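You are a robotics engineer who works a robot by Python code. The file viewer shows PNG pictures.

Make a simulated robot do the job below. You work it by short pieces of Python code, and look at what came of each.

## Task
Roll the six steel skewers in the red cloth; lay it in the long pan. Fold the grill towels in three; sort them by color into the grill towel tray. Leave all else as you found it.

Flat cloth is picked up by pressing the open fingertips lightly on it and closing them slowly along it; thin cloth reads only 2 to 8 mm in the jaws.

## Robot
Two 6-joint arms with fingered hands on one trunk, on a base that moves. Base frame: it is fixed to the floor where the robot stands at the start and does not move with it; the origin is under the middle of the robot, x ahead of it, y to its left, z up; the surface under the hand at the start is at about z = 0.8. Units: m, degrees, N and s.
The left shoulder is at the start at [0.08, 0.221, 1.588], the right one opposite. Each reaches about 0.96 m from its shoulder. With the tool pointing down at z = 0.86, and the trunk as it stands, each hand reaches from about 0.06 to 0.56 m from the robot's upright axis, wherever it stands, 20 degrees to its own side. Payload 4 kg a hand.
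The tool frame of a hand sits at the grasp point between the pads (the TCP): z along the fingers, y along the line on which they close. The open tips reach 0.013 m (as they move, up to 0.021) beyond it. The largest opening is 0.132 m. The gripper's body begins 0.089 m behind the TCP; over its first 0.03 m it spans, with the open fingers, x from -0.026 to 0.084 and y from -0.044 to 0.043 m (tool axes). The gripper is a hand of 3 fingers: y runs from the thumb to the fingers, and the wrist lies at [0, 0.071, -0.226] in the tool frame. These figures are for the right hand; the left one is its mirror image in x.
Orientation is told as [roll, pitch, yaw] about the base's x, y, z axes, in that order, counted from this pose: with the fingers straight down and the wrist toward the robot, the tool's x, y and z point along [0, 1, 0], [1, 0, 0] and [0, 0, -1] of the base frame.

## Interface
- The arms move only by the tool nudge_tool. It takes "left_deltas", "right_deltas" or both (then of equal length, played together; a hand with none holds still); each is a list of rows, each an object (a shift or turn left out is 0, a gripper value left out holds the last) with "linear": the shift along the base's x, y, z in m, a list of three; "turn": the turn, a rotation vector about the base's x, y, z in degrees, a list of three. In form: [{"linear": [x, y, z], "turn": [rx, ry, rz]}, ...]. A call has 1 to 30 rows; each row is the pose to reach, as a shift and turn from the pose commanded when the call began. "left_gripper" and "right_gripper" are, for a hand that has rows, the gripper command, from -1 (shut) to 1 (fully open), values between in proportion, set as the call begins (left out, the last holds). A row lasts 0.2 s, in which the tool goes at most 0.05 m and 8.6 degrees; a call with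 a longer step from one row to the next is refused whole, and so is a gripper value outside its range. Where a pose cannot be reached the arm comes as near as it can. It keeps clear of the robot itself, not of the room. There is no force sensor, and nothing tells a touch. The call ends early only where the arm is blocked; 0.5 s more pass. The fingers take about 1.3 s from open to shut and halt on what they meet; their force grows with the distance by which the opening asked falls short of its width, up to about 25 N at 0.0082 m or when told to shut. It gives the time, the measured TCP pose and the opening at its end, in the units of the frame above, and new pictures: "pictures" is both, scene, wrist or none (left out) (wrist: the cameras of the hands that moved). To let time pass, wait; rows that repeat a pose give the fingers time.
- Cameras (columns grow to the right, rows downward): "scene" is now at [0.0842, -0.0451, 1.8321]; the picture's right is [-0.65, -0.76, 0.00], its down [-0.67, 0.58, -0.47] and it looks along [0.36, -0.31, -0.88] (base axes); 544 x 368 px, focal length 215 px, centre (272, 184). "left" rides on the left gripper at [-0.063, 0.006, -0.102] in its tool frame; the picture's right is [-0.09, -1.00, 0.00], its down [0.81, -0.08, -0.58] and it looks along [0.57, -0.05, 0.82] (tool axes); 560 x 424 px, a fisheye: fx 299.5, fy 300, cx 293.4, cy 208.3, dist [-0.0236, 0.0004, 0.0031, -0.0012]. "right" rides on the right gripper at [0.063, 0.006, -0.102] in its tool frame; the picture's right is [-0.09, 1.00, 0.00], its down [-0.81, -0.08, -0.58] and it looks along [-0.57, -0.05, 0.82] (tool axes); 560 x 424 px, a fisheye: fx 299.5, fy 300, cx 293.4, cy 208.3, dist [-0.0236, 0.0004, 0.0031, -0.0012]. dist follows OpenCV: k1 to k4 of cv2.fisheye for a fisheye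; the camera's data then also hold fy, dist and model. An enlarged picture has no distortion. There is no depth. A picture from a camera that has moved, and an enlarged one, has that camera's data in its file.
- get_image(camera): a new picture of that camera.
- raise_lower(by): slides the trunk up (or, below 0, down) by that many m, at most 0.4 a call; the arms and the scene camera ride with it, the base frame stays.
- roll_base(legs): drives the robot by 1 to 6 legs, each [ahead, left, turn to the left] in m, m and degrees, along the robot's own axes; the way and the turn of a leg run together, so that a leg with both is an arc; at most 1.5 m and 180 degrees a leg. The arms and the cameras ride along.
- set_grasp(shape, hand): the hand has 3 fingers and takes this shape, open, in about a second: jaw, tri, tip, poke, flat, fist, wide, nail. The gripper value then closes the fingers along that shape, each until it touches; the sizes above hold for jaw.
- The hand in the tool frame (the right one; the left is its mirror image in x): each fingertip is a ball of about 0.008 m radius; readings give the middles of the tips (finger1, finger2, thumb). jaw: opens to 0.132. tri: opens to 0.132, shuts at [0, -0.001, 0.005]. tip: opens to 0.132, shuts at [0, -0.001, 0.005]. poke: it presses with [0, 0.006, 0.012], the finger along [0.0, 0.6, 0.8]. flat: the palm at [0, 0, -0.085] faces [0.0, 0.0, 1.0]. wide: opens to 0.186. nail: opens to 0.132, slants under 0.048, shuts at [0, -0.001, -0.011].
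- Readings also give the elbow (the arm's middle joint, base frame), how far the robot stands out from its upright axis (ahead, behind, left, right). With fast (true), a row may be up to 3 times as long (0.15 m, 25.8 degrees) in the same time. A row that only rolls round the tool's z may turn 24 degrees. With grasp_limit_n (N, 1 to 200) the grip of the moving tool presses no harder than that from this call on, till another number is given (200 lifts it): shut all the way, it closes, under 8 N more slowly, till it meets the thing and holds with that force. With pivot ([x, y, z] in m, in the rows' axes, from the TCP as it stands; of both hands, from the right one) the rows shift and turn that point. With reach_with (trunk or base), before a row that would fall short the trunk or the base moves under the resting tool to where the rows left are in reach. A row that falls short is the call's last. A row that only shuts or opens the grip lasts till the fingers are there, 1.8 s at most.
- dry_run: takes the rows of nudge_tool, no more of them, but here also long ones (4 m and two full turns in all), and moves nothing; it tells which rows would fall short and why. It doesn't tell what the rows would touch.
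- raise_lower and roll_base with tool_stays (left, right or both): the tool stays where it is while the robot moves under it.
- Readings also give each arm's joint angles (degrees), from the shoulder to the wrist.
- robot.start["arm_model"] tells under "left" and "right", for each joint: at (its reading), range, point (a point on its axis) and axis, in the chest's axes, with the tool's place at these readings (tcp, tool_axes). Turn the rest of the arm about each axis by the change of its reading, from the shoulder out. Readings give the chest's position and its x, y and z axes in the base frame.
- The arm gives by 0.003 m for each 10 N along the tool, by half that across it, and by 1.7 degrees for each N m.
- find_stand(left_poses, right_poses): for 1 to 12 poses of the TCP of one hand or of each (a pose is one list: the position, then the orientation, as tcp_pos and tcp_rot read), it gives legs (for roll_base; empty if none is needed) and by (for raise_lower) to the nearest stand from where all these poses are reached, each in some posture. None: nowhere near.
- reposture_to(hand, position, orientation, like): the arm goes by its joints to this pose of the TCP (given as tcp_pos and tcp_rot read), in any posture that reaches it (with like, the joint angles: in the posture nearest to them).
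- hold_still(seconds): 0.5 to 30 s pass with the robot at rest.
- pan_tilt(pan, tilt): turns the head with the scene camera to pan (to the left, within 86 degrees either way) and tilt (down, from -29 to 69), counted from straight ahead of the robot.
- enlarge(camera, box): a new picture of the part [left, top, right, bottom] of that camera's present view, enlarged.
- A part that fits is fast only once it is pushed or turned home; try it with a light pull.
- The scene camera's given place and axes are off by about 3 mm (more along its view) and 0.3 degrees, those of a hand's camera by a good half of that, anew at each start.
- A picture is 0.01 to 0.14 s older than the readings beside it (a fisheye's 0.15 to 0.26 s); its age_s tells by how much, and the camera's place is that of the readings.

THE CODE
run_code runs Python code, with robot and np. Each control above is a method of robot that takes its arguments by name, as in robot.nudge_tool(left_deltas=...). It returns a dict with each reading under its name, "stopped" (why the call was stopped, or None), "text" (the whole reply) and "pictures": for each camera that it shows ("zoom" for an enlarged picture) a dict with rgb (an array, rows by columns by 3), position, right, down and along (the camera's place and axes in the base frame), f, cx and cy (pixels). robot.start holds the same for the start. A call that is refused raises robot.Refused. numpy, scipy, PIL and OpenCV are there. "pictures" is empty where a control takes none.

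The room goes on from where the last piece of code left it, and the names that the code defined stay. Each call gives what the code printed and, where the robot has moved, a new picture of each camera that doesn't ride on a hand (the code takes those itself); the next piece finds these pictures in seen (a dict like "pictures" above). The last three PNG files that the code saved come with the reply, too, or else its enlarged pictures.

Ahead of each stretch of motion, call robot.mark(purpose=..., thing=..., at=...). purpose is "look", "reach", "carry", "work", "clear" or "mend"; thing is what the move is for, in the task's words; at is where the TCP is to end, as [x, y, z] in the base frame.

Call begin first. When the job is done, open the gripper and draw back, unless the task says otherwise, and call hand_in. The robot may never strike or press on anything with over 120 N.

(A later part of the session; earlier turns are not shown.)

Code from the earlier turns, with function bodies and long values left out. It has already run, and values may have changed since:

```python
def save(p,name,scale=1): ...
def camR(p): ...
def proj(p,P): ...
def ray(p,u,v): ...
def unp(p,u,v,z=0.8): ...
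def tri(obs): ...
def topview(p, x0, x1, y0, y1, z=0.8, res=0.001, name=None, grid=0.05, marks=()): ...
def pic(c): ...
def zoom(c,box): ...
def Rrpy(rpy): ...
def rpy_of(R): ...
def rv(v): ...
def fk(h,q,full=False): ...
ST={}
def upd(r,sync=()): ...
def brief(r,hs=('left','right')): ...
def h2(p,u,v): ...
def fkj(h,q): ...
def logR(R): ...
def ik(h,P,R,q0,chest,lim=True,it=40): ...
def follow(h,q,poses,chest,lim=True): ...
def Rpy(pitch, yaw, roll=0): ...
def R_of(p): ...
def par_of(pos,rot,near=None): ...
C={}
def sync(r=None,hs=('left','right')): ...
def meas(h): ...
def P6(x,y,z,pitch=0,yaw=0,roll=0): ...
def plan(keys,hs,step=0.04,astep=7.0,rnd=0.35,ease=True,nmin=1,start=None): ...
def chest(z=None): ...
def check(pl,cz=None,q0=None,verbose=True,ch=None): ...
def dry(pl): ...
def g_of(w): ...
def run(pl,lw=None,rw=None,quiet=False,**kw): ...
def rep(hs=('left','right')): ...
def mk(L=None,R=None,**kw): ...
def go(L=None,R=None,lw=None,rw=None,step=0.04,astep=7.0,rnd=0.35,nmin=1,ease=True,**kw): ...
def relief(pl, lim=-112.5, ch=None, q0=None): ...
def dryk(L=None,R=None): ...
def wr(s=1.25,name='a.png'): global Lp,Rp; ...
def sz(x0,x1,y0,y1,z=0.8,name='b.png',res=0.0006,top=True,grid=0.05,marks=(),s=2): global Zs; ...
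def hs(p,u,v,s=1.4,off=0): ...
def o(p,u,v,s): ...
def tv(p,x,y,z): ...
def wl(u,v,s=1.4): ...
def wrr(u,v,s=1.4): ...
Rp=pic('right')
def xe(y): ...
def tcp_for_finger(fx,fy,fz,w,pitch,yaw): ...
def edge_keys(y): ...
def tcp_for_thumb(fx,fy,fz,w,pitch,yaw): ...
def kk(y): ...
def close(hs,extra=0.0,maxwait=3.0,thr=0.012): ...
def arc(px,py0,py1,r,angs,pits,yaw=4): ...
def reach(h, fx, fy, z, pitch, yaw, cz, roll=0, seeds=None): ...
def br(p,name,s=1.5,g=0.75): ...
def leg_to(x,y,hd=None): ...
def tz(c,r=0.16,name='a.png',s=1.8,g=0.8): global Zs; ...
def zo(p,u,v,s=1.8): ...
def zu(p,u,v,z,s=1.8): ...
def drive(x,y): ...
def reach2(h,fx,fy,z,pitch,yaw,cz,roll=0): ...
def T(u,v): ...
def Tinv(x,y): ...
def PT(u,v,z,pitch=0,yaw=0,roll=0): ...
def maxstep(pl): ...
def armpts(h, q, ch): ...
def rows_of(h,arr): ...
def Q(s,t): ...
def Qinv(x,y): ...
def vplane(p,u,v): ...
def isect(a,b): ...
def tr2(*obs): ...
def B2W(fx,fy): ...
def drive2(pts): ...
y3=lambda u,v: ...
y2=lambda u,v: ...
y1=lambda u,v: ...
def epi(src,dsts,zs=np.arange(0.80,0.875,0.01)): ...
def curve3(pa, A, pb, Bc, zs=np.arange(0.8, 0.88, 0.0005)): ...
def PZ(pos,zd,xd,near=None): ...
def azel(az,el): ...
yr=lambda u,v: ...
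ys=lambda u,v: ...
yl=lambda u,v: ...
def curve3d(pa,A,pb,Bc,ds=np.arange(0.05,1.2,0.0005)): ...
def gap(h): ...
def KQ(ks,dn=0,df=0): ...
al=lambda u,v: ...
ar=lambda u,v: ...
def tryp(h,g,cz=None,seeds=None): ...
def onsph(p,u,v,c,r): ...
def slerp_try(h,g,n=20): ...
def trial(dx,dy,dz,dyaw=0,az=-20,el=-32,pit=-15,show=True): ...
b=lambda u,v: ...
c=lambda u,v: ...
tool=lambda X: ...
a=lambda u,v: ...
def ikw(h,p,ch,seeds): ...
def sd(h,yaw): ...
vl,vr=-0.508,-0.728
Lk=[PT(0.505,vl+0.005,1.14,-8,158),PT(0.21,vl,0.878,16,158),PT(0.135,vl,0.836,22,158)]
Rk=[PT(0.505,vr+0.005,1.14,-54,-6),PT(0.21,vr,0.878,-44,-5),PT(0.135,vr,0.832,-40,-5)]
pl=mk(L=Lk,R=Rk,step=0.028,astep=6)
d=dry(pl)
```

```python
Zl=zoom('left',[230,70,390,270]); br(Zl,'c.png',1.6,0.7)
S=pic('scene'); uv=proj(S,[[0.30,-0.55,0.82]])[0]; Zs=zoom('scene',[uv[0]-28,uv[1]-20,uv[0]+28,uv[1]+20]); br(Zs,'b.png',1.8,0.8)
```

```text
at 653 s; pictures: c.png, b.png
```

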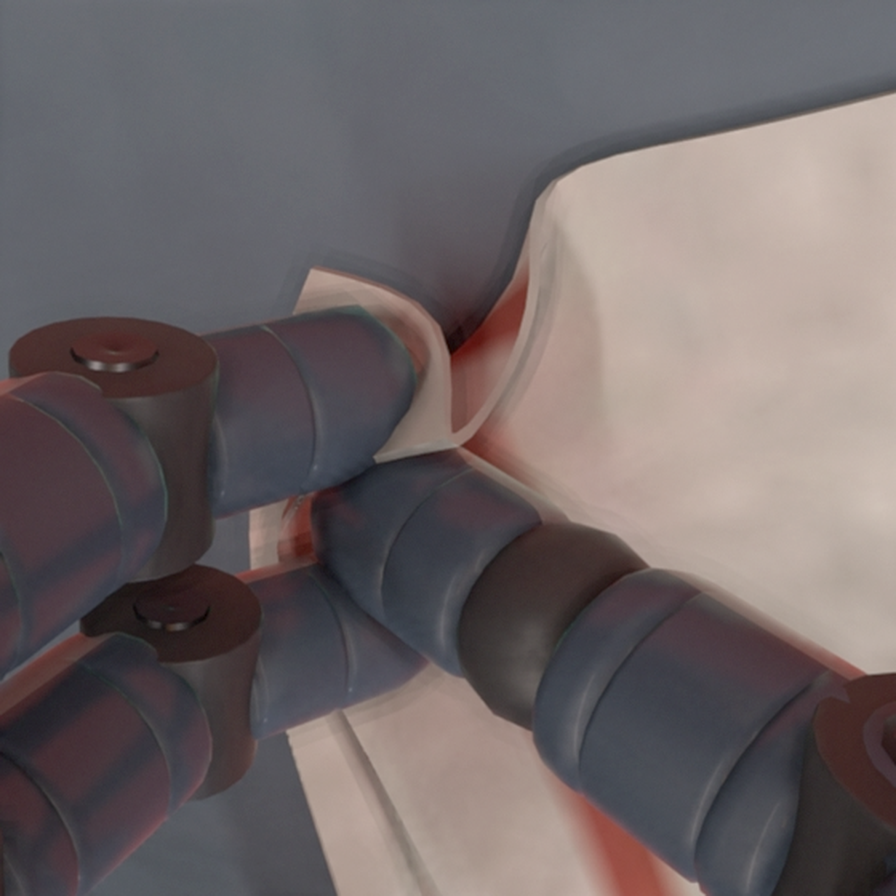

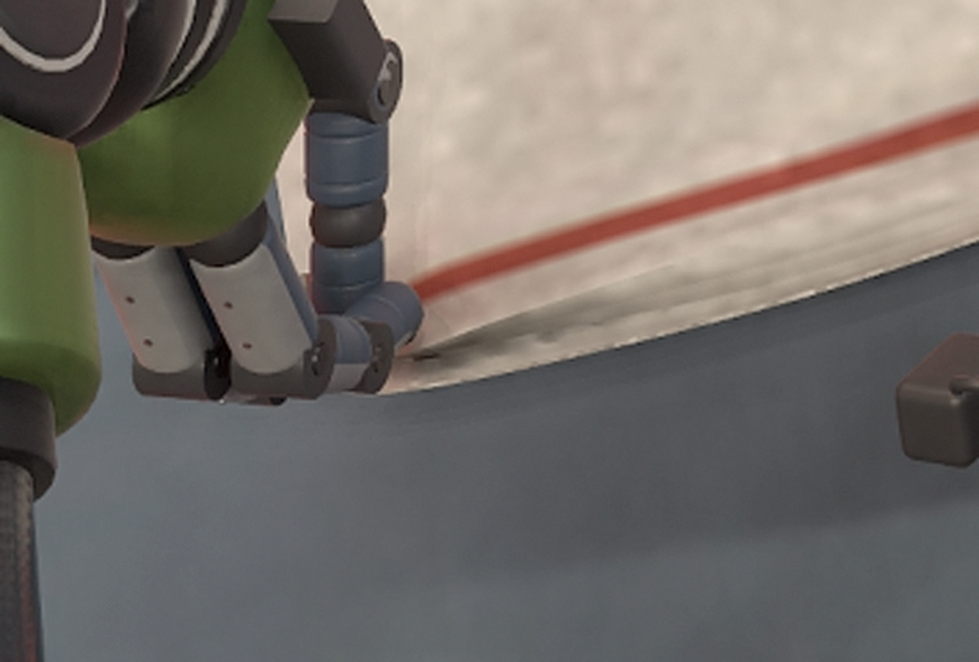

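```python
L0=C['left'].copy(); R0=C['right'].copy()
Lk=[P6(L0[0]-0.017,L0[1]+0.002,0.830,21,158),P6(L0[0]-0.021,L0[1]+0.002,0.8175,4,158)]
Rk=[P6(R0[0]-0.003,R0[1],0.831,-40,-5),P6(R0[0]-0.004,R0[1],0.830,-40,-5)]
pl=mk(L=Lk,R=Rk,step=0.012,astep=5); check(pl); d=dry(pl); assert 'short' not in d, d
robot.mark(purpose='work',thing='white grill towel: lay it out flat',at=[float(v) for v in Lk[-1][:3]])
run(pl)
robot.mark(purpose='clear',thing='white grill towel',at=[float(v) for v in Lk[-1][:3]])
go(L=[C['left']],R=[C['right']],lw=0.036,rw=0.03)
wr(1.4,'a.png')
sz(0.2,0.7,-0.86,-0.42,z=0.803,name='b.png',res=0.0006)
```

```text
left n 6 bad [] min [  4. -35.   0. 106.  15. -68. 144.] max [  5. -23.   0. 109.  22. -43. 156.] maxstep 6.0
right n 6 bad [] min [-61. -22.   0. 102.   2. -77.  60.] max [-60. -21.   0. 102.   2. -77.  61.] maxstep 0.0
t655.8 left [  0.2881  -0.5145   0.8195   4.3448 158.1627  -0.0873] err mm [-2.5 -0.7  2. ] w 0.0002 tipz [0.0052, 0.0031, 0.0028] chest 1.508
t655.8 right [  0.2939  -0.7341   0.8314 -40.1105  -5.1059   0.1641] err mm [-1.1  1.7  1.4] w 0.0000 tipz [0.0049, 0.0055, 0.0025] chest 1.508
t658.2 left [  0.2909  -0.5133   0.8197   4.3076 158.0554   0.0134] err mm [0.3 0.5 2.2] w 0.0365 tipz [0.0048, 0.0044, 0.0036] chest 1.508
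t658.2 right [  0.2957  -0.7356   0.8317 -39.9757  -4.9185  -0.0088] err mm [0.7 0.2 1.7] w 0.0312 tipz [0.0047, 0.0056, 0.0046] chest 1.508
at 658 s; pictures: scene, a.png, b.png
```

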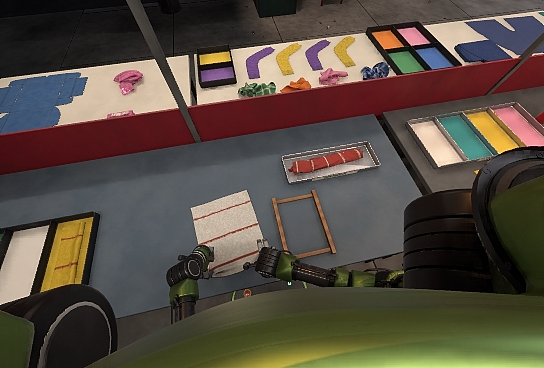

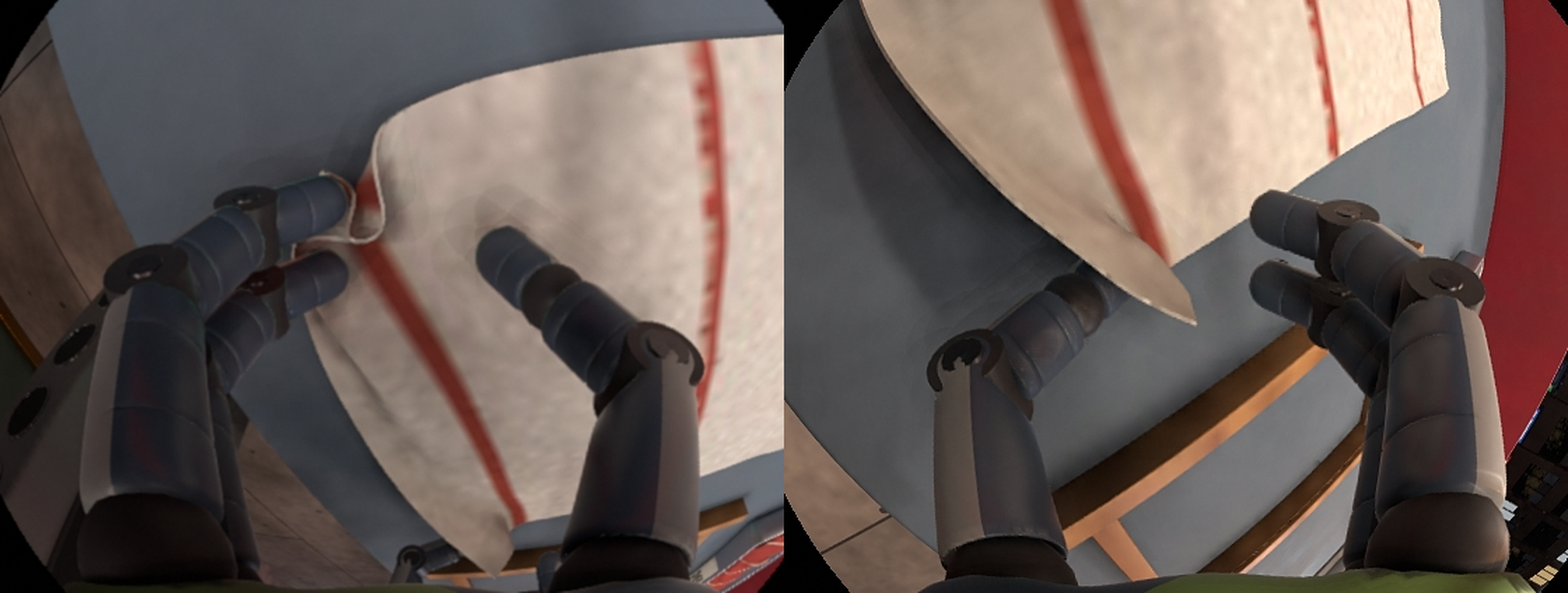

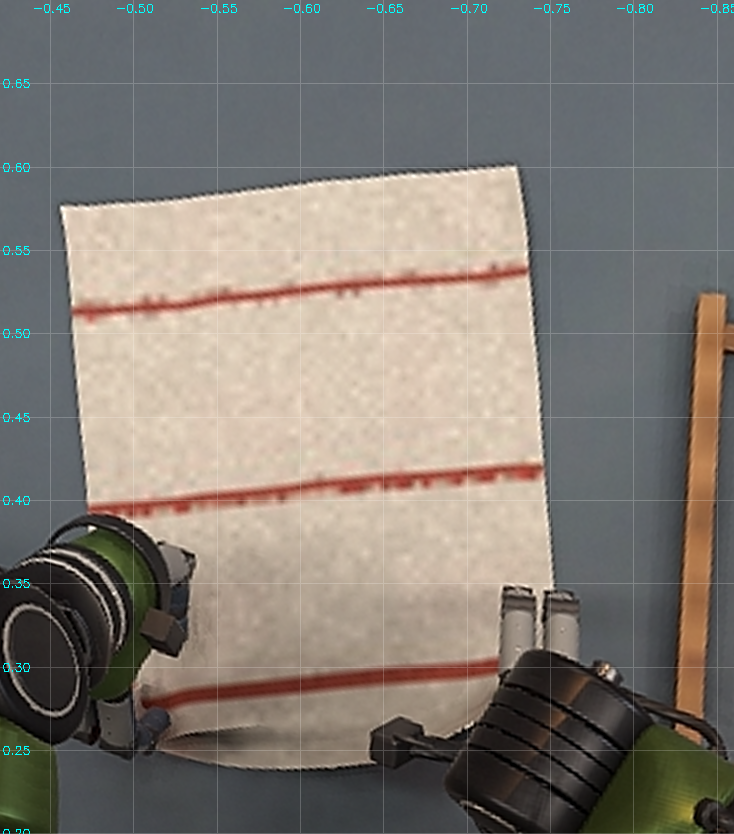

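```python
Zl=zoom('left',[170,70,330,260]); br(Zl,'c.png',2,0.65)
S=pic('scene'); uv=proj(S,[[0.27,-0.53,0.82]])[0]; Zs=zoom('scene',[uv[0]-28,uv[1]-20,uv[0]+28,uv[1]+20]); br(Zs,'b.png',1.8,0.75)
print(ST['left_fingertips'],ST['right_fingertips'])
```

```text
[[-0.0121, 0.0254, 0.0048], [0.0117, 0.0258, 0.0044], [0.0002, -0.0265, 0.0036]] [[0.0123, 0.0239, 0.0047], [-0.0115, 0.0231, 0.0056], [-0.0005, -0.0241, 0.0046]]
at 658 s; pictures: c.png, b.png
```

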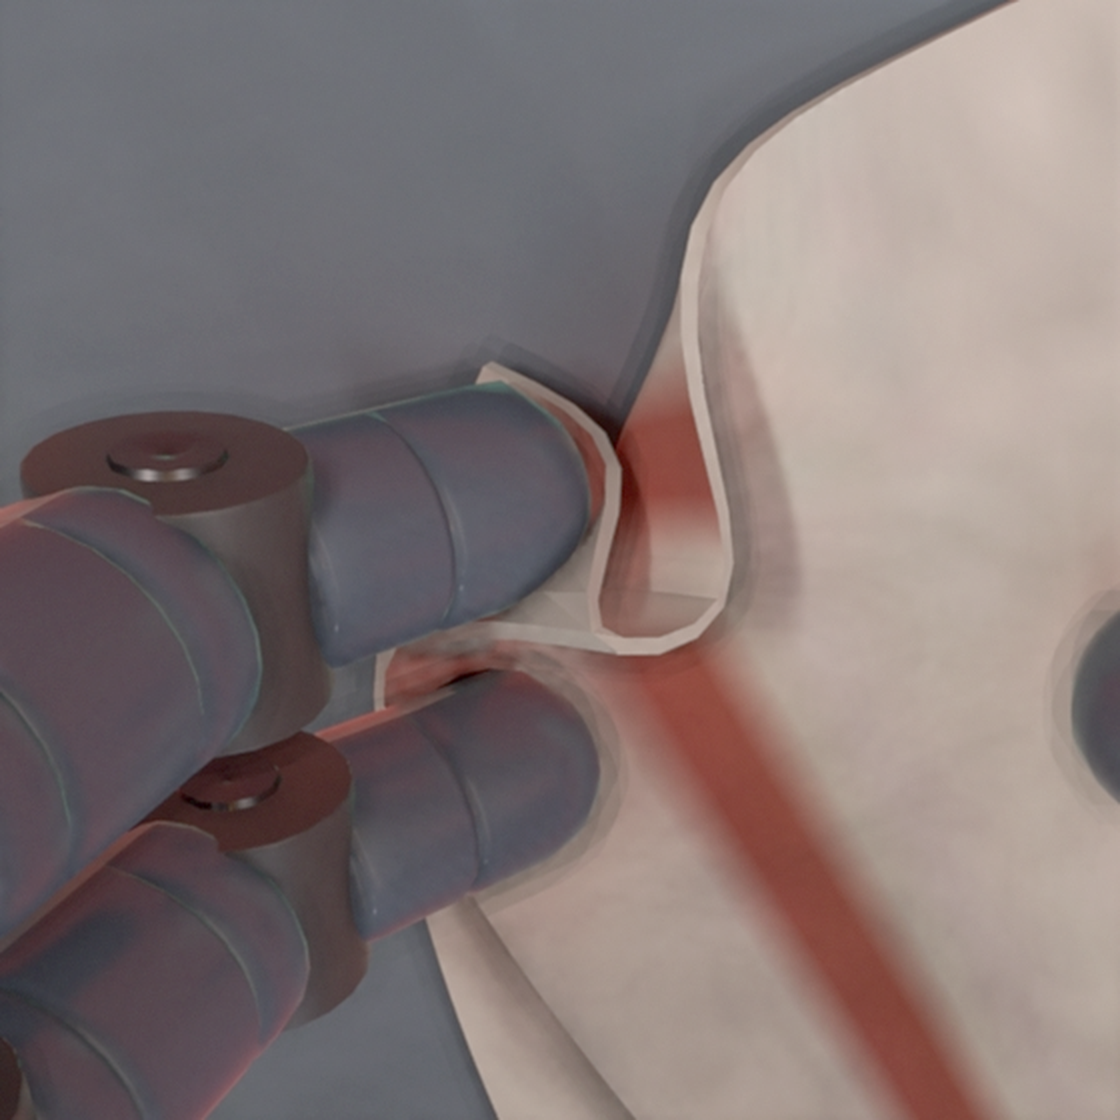

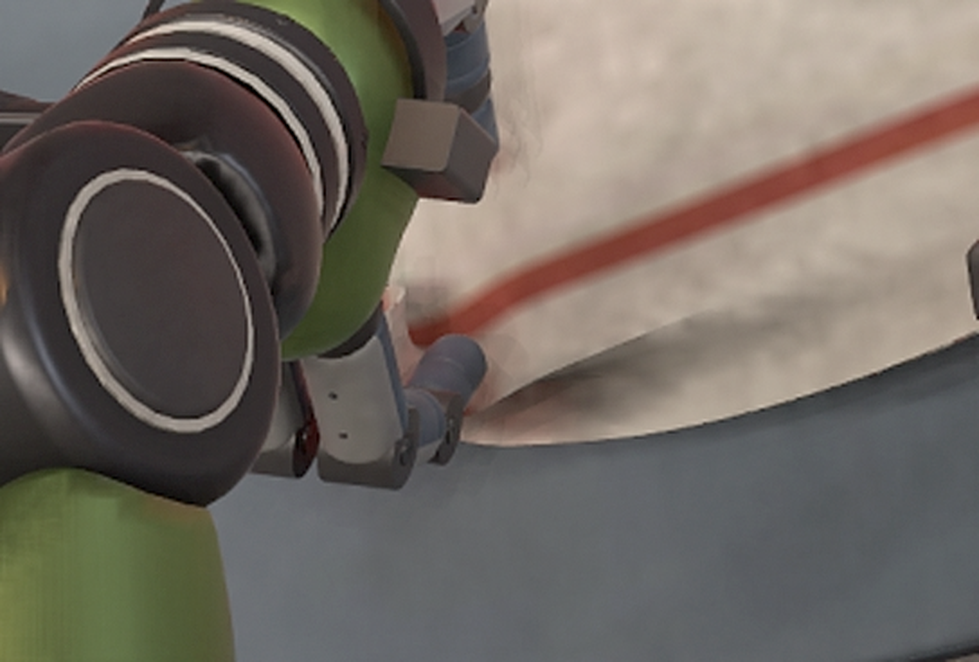

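```python
L0=C['left'].copy(); R0=C['right'].copy()
Lk=[P6(L0[0],L0[1],0.845,2,158),P6(L0[0]+0.01,L0[1]-0.005,0.885,0,150)]
Rk=[P6(R0[0]-0.045,R0[1]-0.003,0.832,-40,-5),P6(R0[0]-0.05,R0[1],0.875,-32,-15)]
pl=mk(L=Lk,R=Rk,step=0.015,astep=5,rnd=0.25); check(pl); d=dry(pl); print(d); assert 'short' not in d
robot.mark(purpose='clear',thing='white grill towel',at=[float(v) for v in Lk[-1][:3]])
run(pl)
wr(1.4,'a.png')
sz(0.18,0.66,-0.82,-0.40,z=0.803,name='b.png',res=0.0006)
Zl=zoom('left',[170,160,370,360]); br(Zl,'c.png',1.6,0.7)
```

```text
left n 7 bad [] min [  5. -38.   0. 110.  22. -51. 135.] max [  7. -36.   0. 121.  27. -43. 145.] maxstep 3.0
right n 7 bad [] min [-70. -27.   0. 102.   1. -82.  63.] max [-63. -23.   0. 114.  11. -76.  72.] maxstep 3.0
every row is in reach
left fingertips at the last pose, as now bent (base frame): [[0.284, -0.496, 0.882], [0.272, -0.517, 0.882], [0.324, -0.533, 0.882]]
right fingertips at the last pose, as now bent (base frame): [[0.27, -0.73, 0.885], [0.265, -0.753, 0.882], [0.228, -0.729, 0.861]]
t660.4 left [  0.3002  -0.5182   0.8858  -0.2366 150.0007   0.2098] err mm [-0.4  0.6  0.8] w 0.0365 tipz [0.0048, 0.0044, 0.0036] chest 1.508
t660.4 right [  0.2452  -0.7363   0.8753 -31.8065 -14.89     0.402 ] err mm [ 0.2 -0.5  0.3] w 0.0312 tipz [0.0047, 0.0056, 0.0046] chest 1.508
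at 660 s; pictures: scene, a.png, b.png, c.png
```

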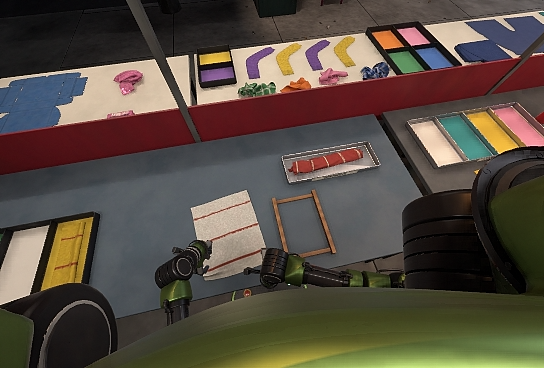

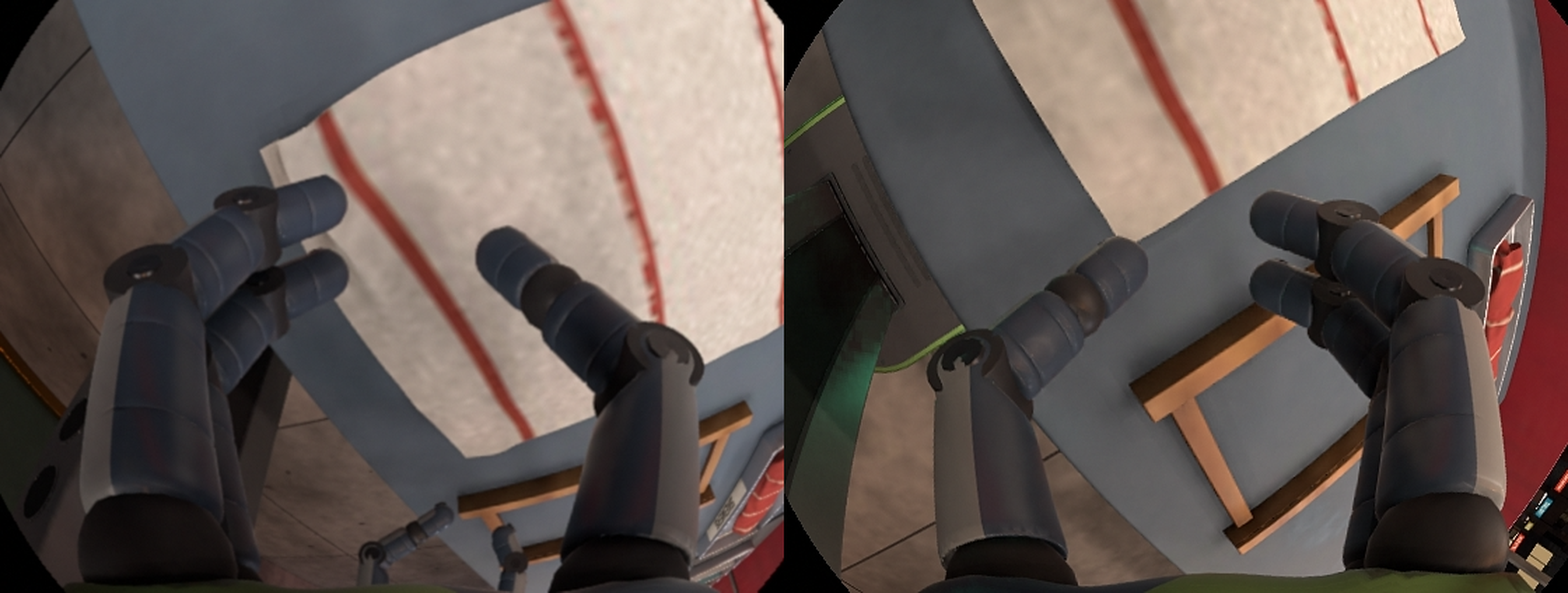

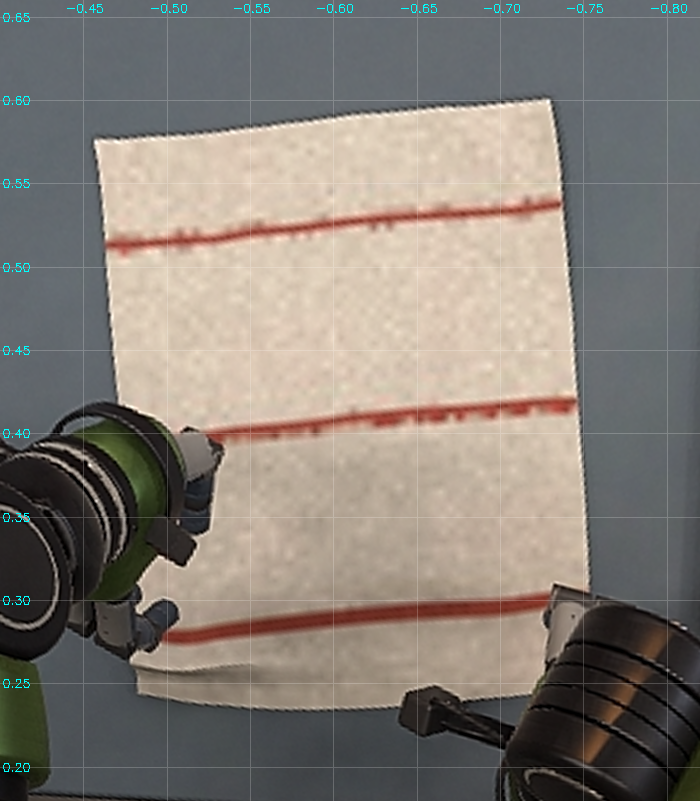

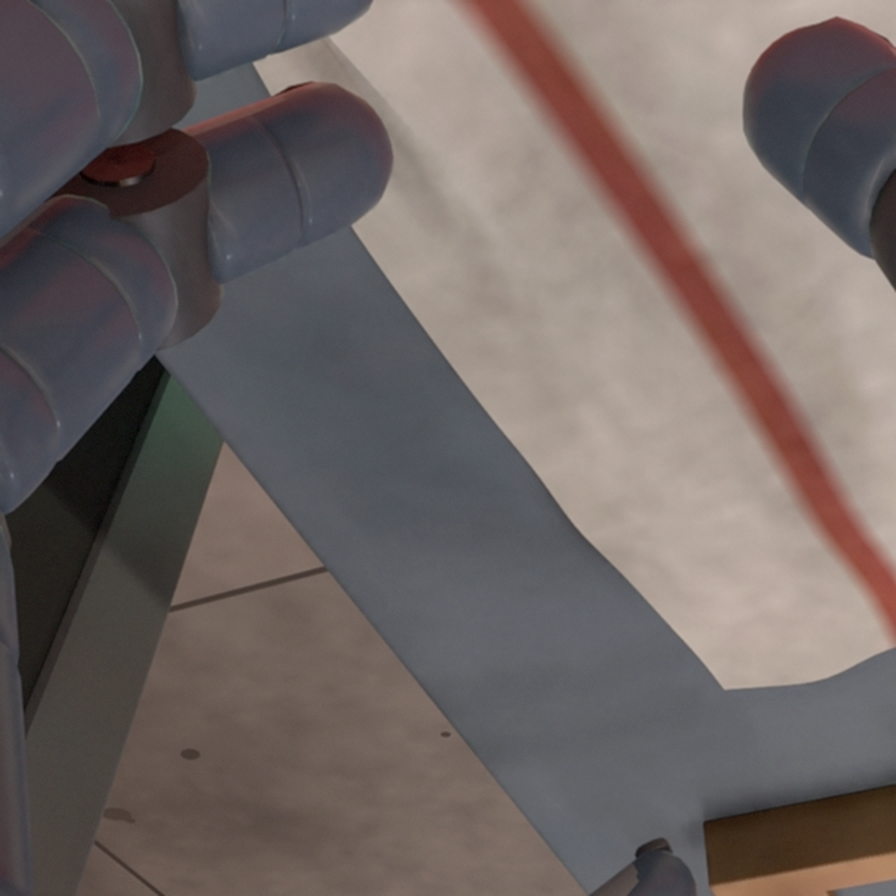

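```python
Zl=zoom('left',[165,60,285,180]); br(Zl,'c.png',1.6,0.7)
S=pic('scene'); uv=proj(S,[[0.26,-0.52,0.805]])[0]; Zs=zoom('scene',[uv[0]-22,uv[1]-16,uv[0]+22,uv[1]+16]); br(Zs,'b.png',1.8,0.75)
topview(Lp,0.2,0.42,-0.62,-0.44,z=0.803,res=0.0003,name='a.png',grid=0.02);
```

```text
at 660 s; pictures: c.png, b.png, a.png
```

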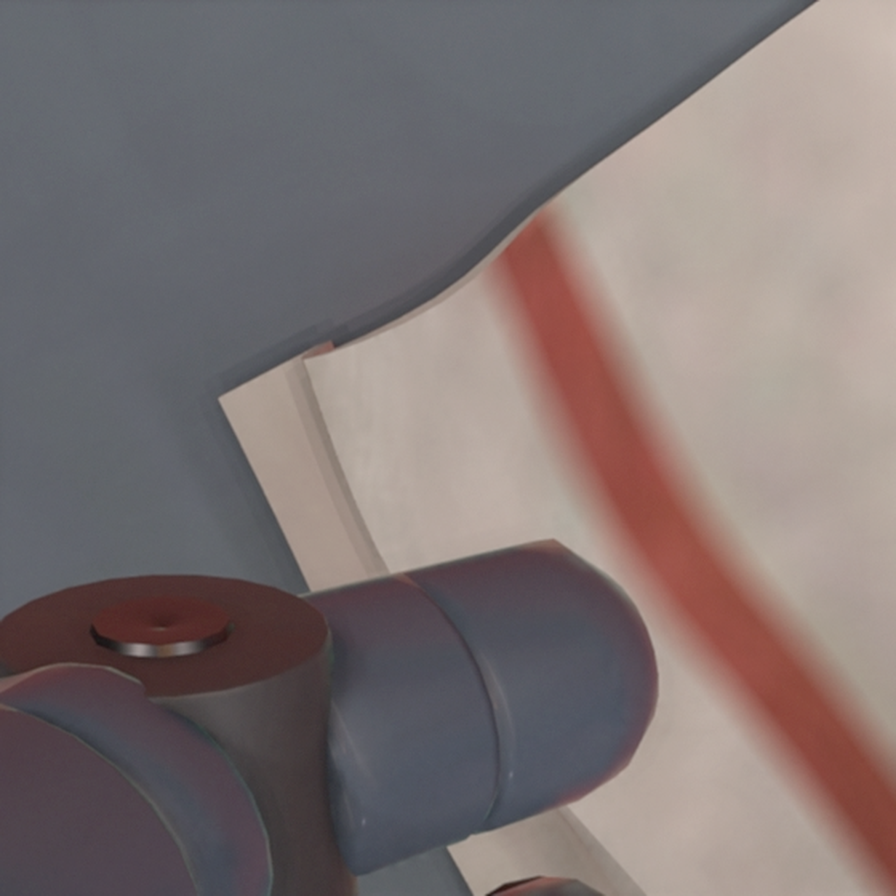

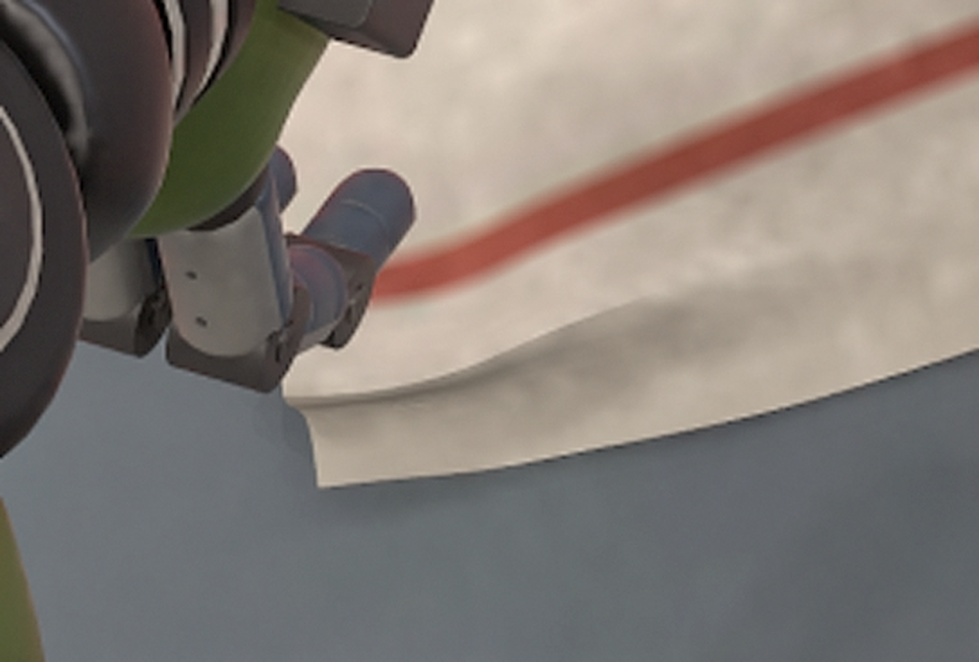

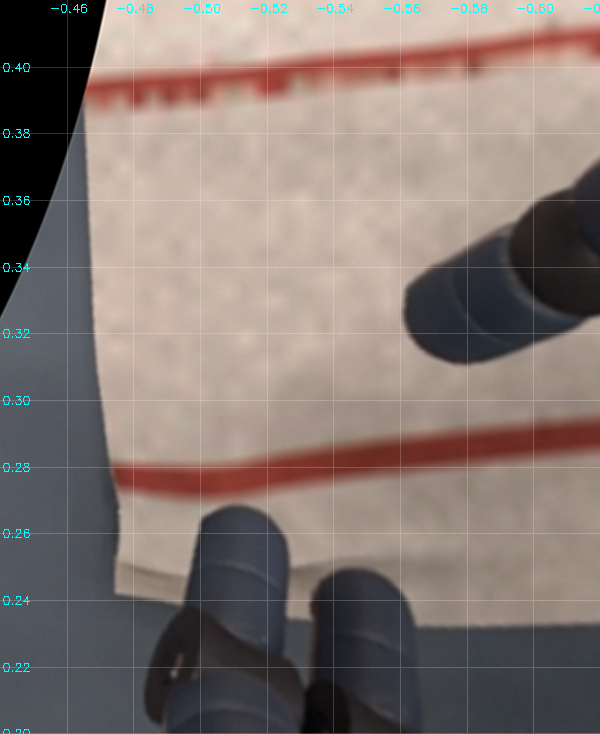

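```python
topview(Rp,0.2,0.46,-0.80,-0.58,z=0.803,res=0.0003,name='a.png',grid=0.02);
hov=P6(0.255,-0.664,0.865,0,-85.5)
Lk=[P6(0.272,-0.503,0.84,0,171),P6(0.269,-0.502,0.8128,0,173)]
Rk=[P6(0.25,-0.685,0.875,-8,-65),hov]
pl=mk(L=Lk,R=Rk,step=0.02,astep=7); check(pl); print(maxstep(pl)); print(dry(pl))
pl2=mk(L=Lk+[P6(0.30,-0.52,0.88,0,150),P6(0.568,-0.639,0.865,0,94.5),P6(0.568,-0.639,0.8128,0,94.5),P6(0.60,-0.665,1.04,0,86.5)],R=Rk+[hov,hov,P6(0.255,-0.664,0.8128,0,-85.5),P6(0.288,-0.646,1.04,0,-93.5)],step=0.048,astep=8.4,ease=False); check(pl2); print(len(pl2['left']))
pl3={h:v[::2] for h,v in pl2.items()}; print(dry(pl3))
```

```text
left n 13 bad [] min [  2. -42.   0. 109.   8. -50. 137.] max [  7. -39.   0. 121.  26. -29. 169.] maxstep 4.0
right n 13 bad [] min [-62. -26.   0. 105.  13. -82.  73.] max [-51. -17.   0. 114.  33. -62. 125.] maxstep 6.0
(np.float64(6.5), np.float64(0.008))
every row is in reach
left fingertips at the last pose, as now bent (base frame): [[0.245, -0.487, 0.809], [0.242, -0.511, 0.809], [0.296, -0.506, 0.81]]
right fingertips at the last pose, as now bent (base frame): [[0.27, -0.685, 0.861], [0.246, -0.687, 0.861], [0.254, -0.64, 0.862]]
left n 24 bad [] min [  -8.  -42.    0.   67.    9. -101.   95.] max [  7.  22.   0. 120.  40. -30. 167.] maxstep 13.0
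right n 24 bad [] min [-61. -26.   0. 100.  16. -87.  74.] max [-50.  -9.   0. 128.  33. -59. 146.] maxstep 8.0
24
every row is in reach
left fingertips at the last pose, as now bent (base frame): [[0.606, -0.634, 0.99], [0.583, -0.634, 0.99], [0.593, -0.687, 0.991]]
right fingertips at the last pose, as now bent (base frame): [[0.293, -0.673, 0.99], [0.269, -0.672, 0.99], [0.283, -0.625, 0.991]]
at 660 s; pictures: scene, a.png
```

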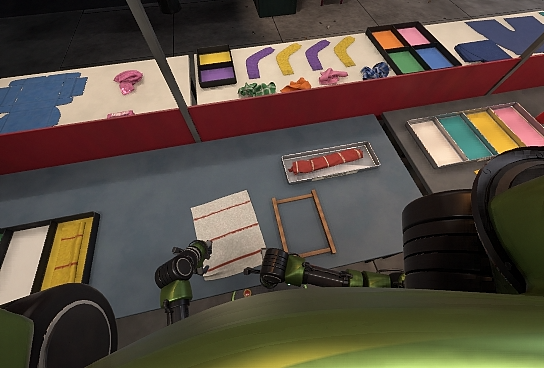

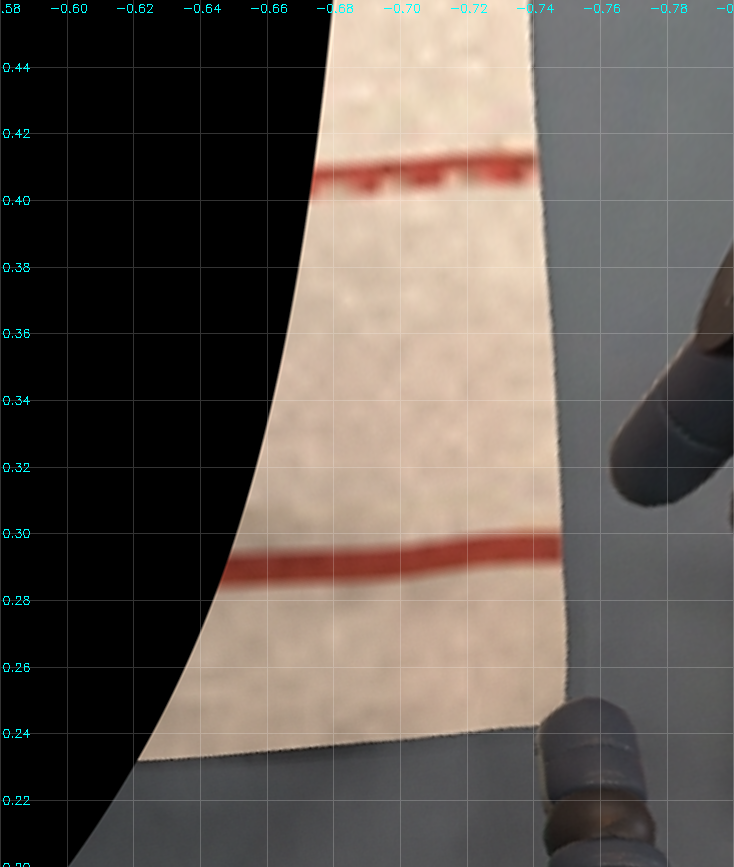

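```python
hov=P6(0.256,-0.661,0.865,0,-85.5)
Lk=[P6(0.271,-0.502,0.84,0,171),P6(0.269,-0.501,0.8128,0,173)]
Rk=[P6(0.25,-0.685,0.875,-8,-65),hov]
pl=mk(L=Lk,R=Rk,step=0.02,astep=7.5); d=dry(pl); assert 'short' not in d
robot.mark(purpose='work',thing='white grill towel: smooth the pleat at its corner',at=[0.256,-0.5,0.8128])
run(pl,rw=0.028)
Zl0=zoom('left',[150,60,430,340]); br(Zl0,'c.png',1.2,0.7)
go(L=[P6(0.256,-0.4995,0.8128,0,173)],lw=0.062,nmin=3,step=0.005)
wr(1.4,'a.png')
```

```text
t663.4 left [  0.2699  -0.4999   0.8145   0.1986 173.1      0.024 ] err mm [0.9 1.1 1.7] w 0.0368 tipz [0.0048, 0.0051, 0.0036] chest 1.508
t663.4 right [  0.2554  -0.661    0.8662  -0.1829 -85.3      0.2157] err mm [-0.6  0.   1.2] w 0.0267 tipz [0.006, 0.0057, 0.0038] chest 1.508
t664.9 left [  0.2577  -0.4991   0.8146   0.1985 173.       0.0244] err mm [1.7 0.4 1.8] w 0.0569 tipz [0.0055, 0.0055, 0.0048] chest 1.508
at 665 s; pictures: scene, c.png, a.png
```

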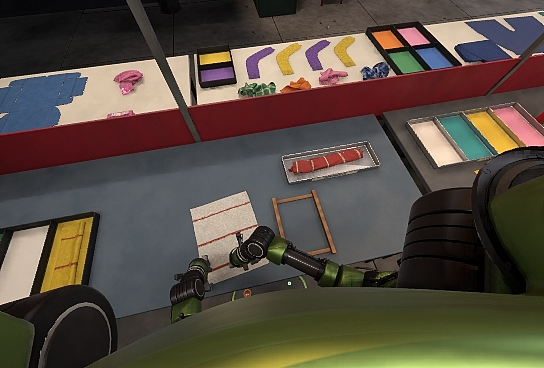

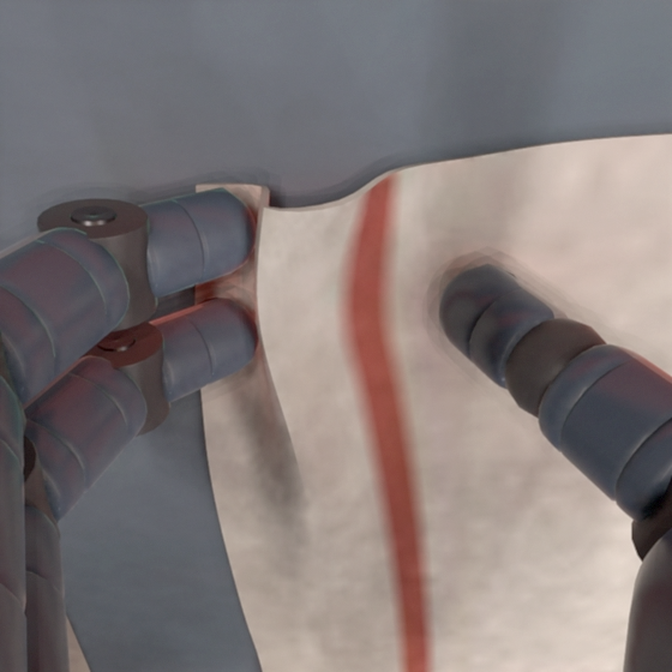

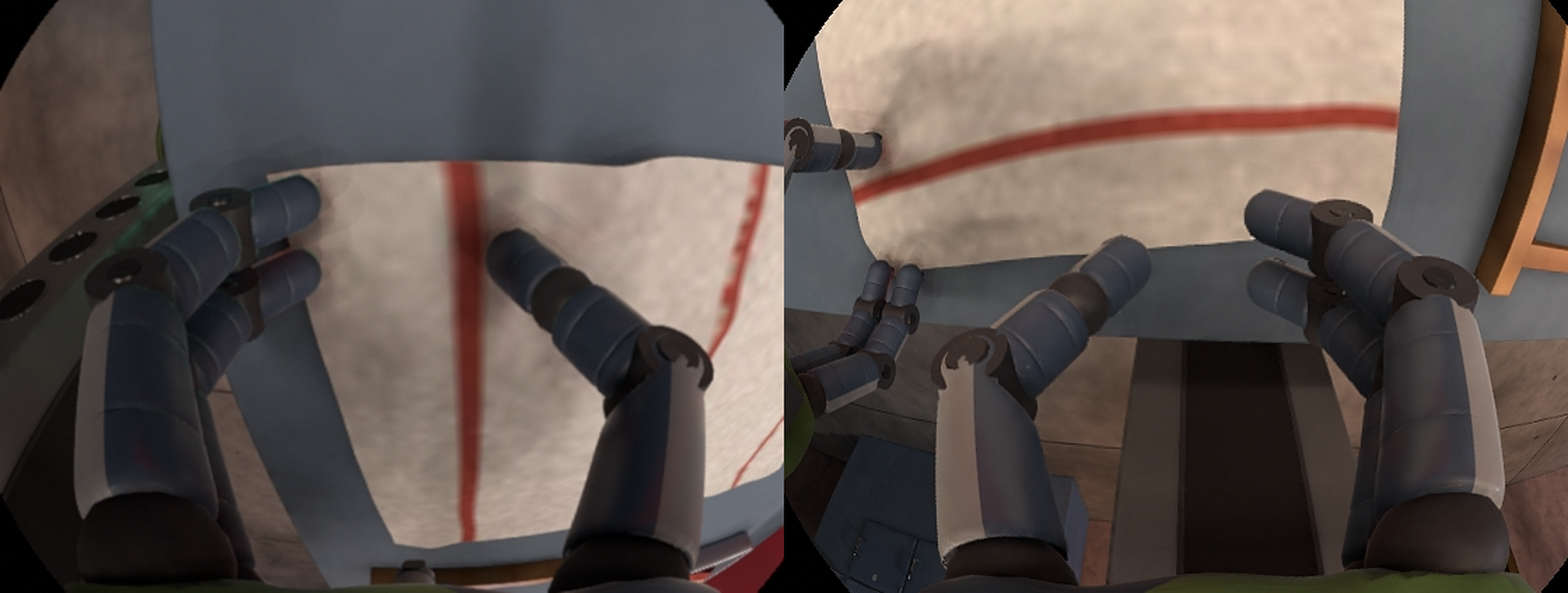

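```python
robot.mark(purpose='reach',thing='white grill towel: far end of the fold line',at=[0.567,-0.638,0.865])
go(L=[P6(0.258,-0.4995,0.845,0,171)],step=0.02,quiet=True)
pl=mk(L=[P6(0.33,-0.51,0.885,0,150),P6(0.567,-0.638,0.865,0,94.5)],step=0.04,astep=8); check(pl); d=dry(pl); assert 'short' not in d, d
run(pl,lw=0.028)
wr(1.4,'a.png')
A=topview(Lp,0.52,0.66,-0.76,-0.50,z=0.803,res=0.0003,name='b.png',grid=0.02,marks=[C['left'][:2]])
B=topview(Rp,0.19,0.36,-0.78,-0.46,z=0.803,res=0.0003,name='c.png',grid=0.02,marks=[C['right'][:2]])
```

```text
left n 11 bad [] min [ -6. -42.   0.  73.  18. -78.  98.] max [  9.  13.   0. 118.  40. -38. 152.] maxstep 10.0
t669.0 left [ 0.5666 -0.6371  0.8688  0.3305 94.5     0.3752] err mm [-0.4  0.9  3.8] w 0.0274 tipz [0.0048, 0.0053, 0.0035] chest 1.5072
at 669 s; pictures: scene, a.png, b.png, c.png
```

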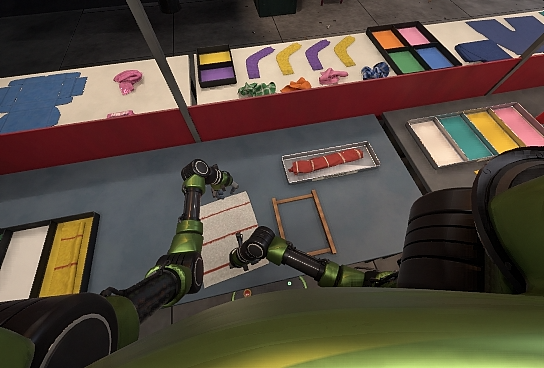

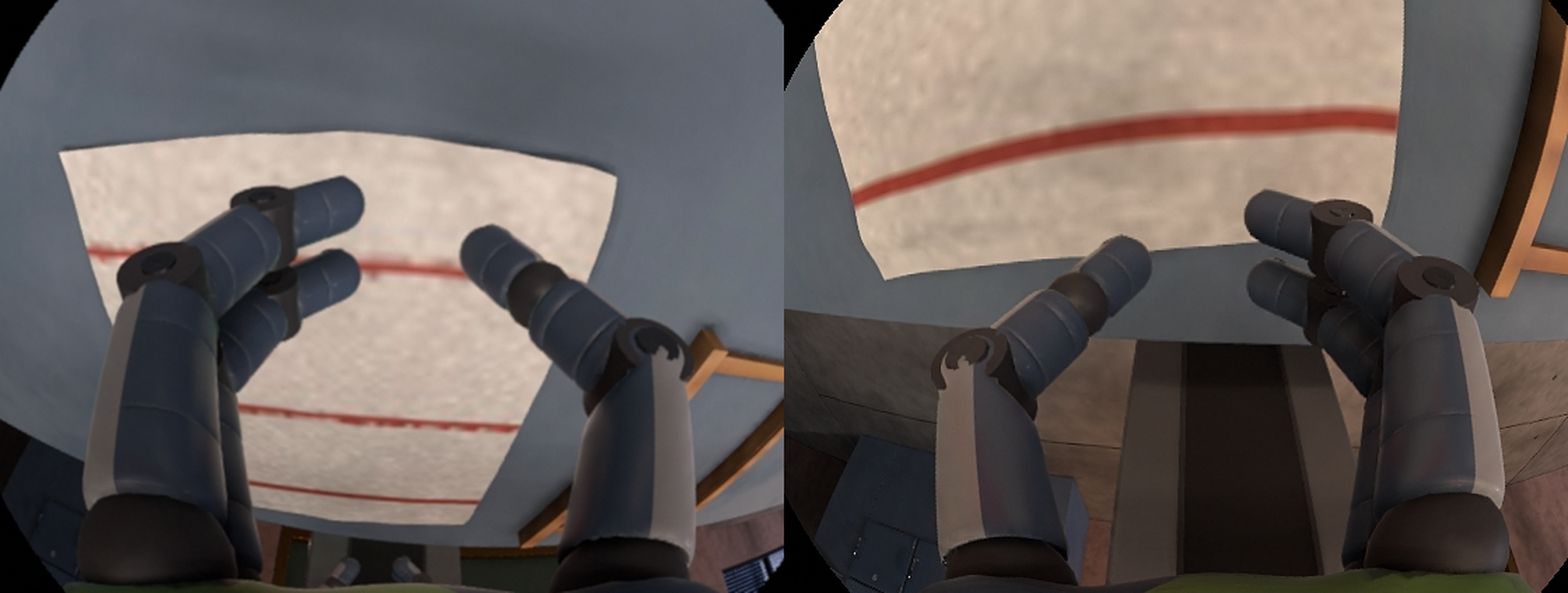

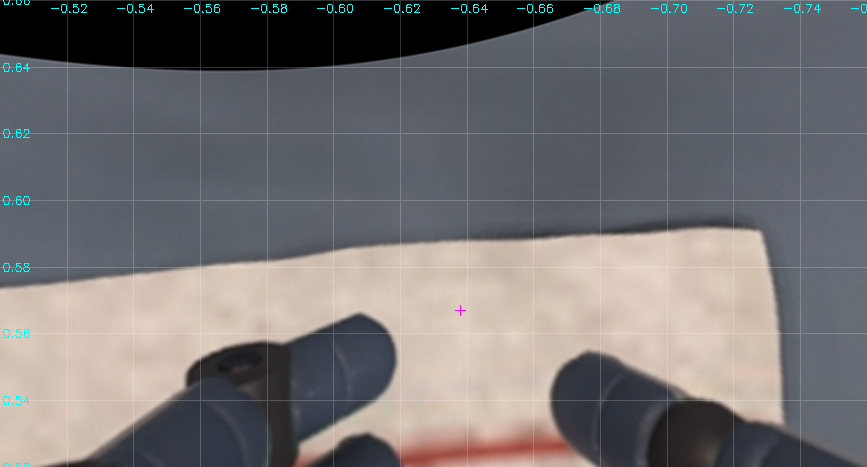

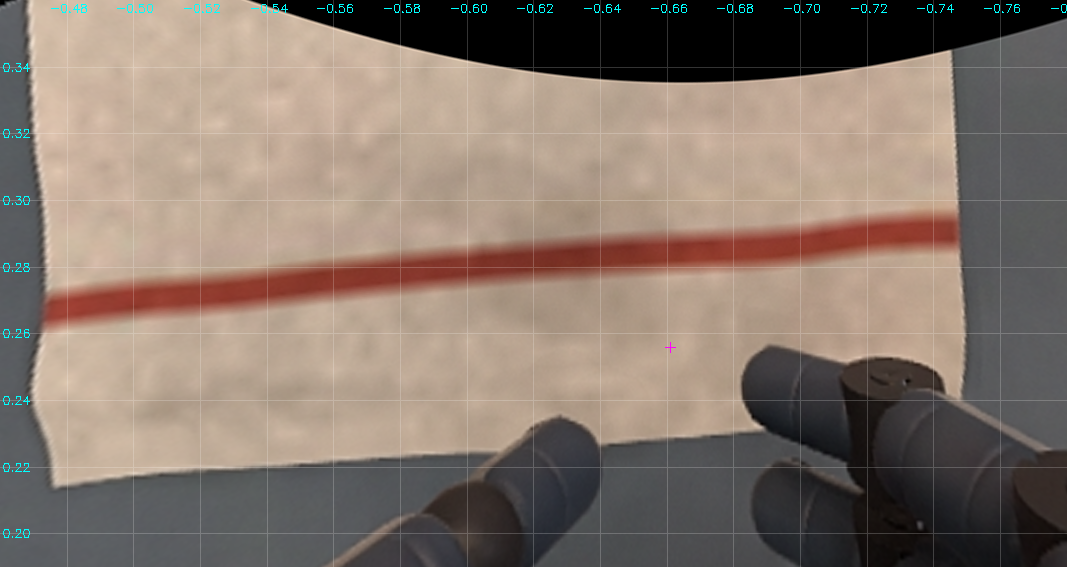

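```python
Lp0=P6(0.566,-0.643,0.8128,0,93.5); Rp0=P6(0.2515,-0.660,0.8128,0,-86.5)
Lm=Lp0.copy(); Lm[2]=0.83; Rm_=Rp0.copy(); Rm_[2]=0.83
robot.mark(purpose='reach',thing='white grill towel: both ends of the fold line',at=[0.566,-0.643,0.8128])
go(L=[Lm,Lp0],R=[Rm_,Rp0],step=0.016)
close(['left','right'])
wr(1.4,'a.png')
```

```text
t670.8 left [ 0.5676 -0.6436  0.8151 -0.1996 93.7     0.0129] err mm [ 1.6 -0.6  2.3] w 0.0283 tipz [0.0048, 0.0053, 0.0035] chest 1.5072
t670.8 right [  0.2525  -0.6594   0.8156   0.0136 -86.1      0.1995] err mm [1.  0.6 2.8] w 0.0270 tipz [0.0053, 0.0057, 0.0038] chest 1.5072
left t672.3 w 0.0001 finger-thumb gaps mm [15.4 14.8] thumb [-0.0004 -0.0099  0.0044]
right t672.3 w 0.0 finger-thumb gaps mm [14.3 18.9] thumb [ 0.0003 -0.0097  0.0055]
at 673 s; pictures: scene, a.png
```

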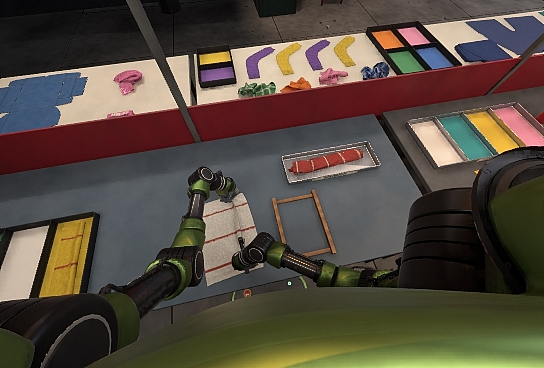

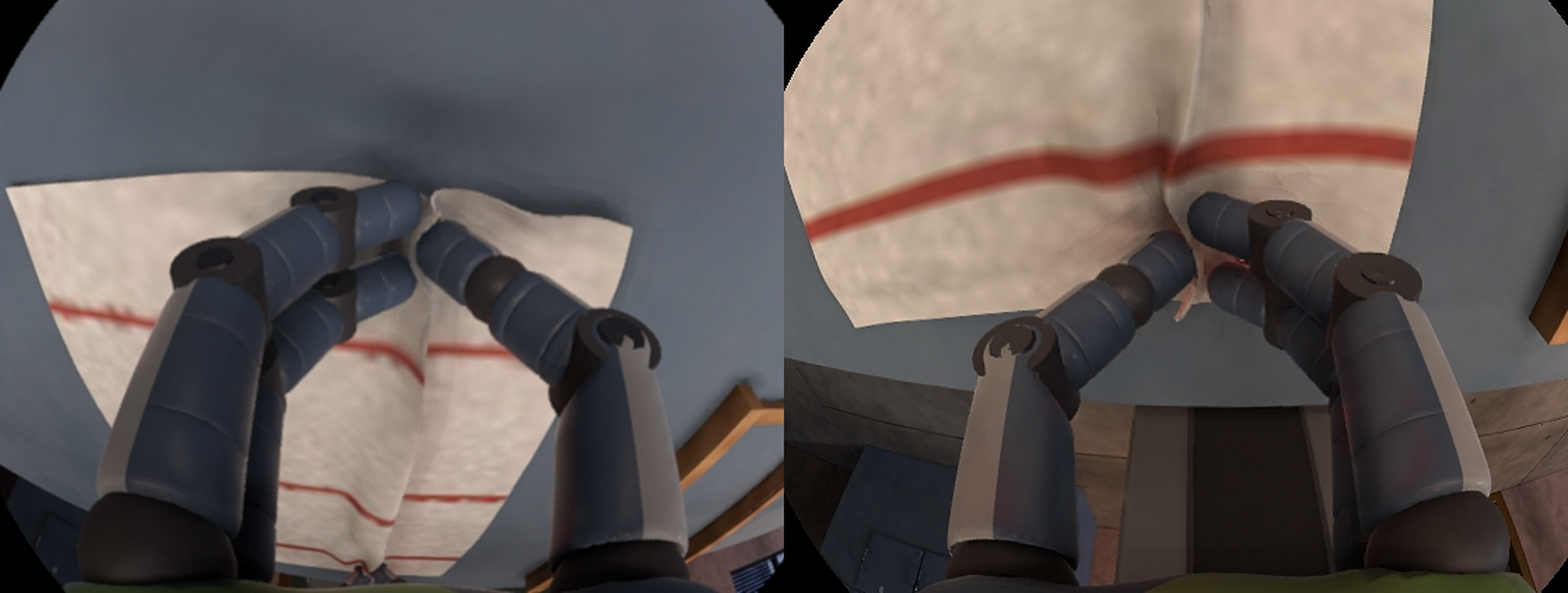

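```python
def rel(fxc,fy,ks,sep=0.312):
    Lk=[P6(*B2W(fxc+sep/2,fy+k[0]),k[1],0,86.5,k[2] if len(k)>2 else 0) for k in ks]
    Rk=[P6(*B2W(fxc-sep/2,fy+k[0]),k[1],0,-93.5,k[2] if len(k)>2 else 0) for k in ks]
    return dict(L=Lk,R=Rk)
ks=[(-0.12,1.045),(-0.12,0.985),(-0.06,0.958),(0,0.912),(0.05,0.886),(0.075,0.888),(0.053,0.901),(0.016,0.869,4),(-0.023,0.836,9),(-0.033,0.825,7),(-0.046,0.829,-3),(-0.045,0.89)]
for fxc,fy in [(0.43,0.165),(0.45,0.14),(0.45,0.12)]:
    K=rel(fxc,fy,ks); pl={'left':np.array(K['L']),'right':np.array(K['R'])}
    print(fxc,fy); check(pl); print(dry(pl).split('\n')[0][:300])
```

```text
0.43 0.165
left n 12 bad [] min [-12.  21.   0.  49.  32. -99.  80.] max [ 10.  25.   0.  87.  44. -75. 113.] maxstep 17.0
right n 12 bad [] min [-63. -15.   0.  83.  21. -90. 124.] max [-44.   8.   0. 132.  39. -48. 147.] maxstep 15.0
left hand would fall short: row 7 (row 7: the arm would meet the other arm; short by 0.02 m and 0.0 degrees; another posture of the arm reaches the last pose; with reach_with the robot looks for a place from which the rows are in reach)
0.45 0.14
left n 12 bad [] min [-14.  24.   0.  40.  32. -96.  79.] max [  7.  31.   0.  81.  45. -70. 113.] maxstep 19.0
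right n 12 bad [] min [-59. -15.   0.  86.  23. -92. 119.] max [-38.   7.   0. 132.  42. -51. 143.] maxstep 14.0
every row is in reach
0.45 0.12
left n 12 bad [] min [-16.  24.   0.  38.  32. -94.  81.] max [  5.  32.   0.  80.  46. -69. 114.] maxstep 20.0
right n 12 bad [] min [-58. -17.   0.  89.  24. -94. 116.] max [-34.   4.   0. 133.  44. -53. 142.] maxstep 15.0
every row is in reach
at 673 s; pictures: scene
```

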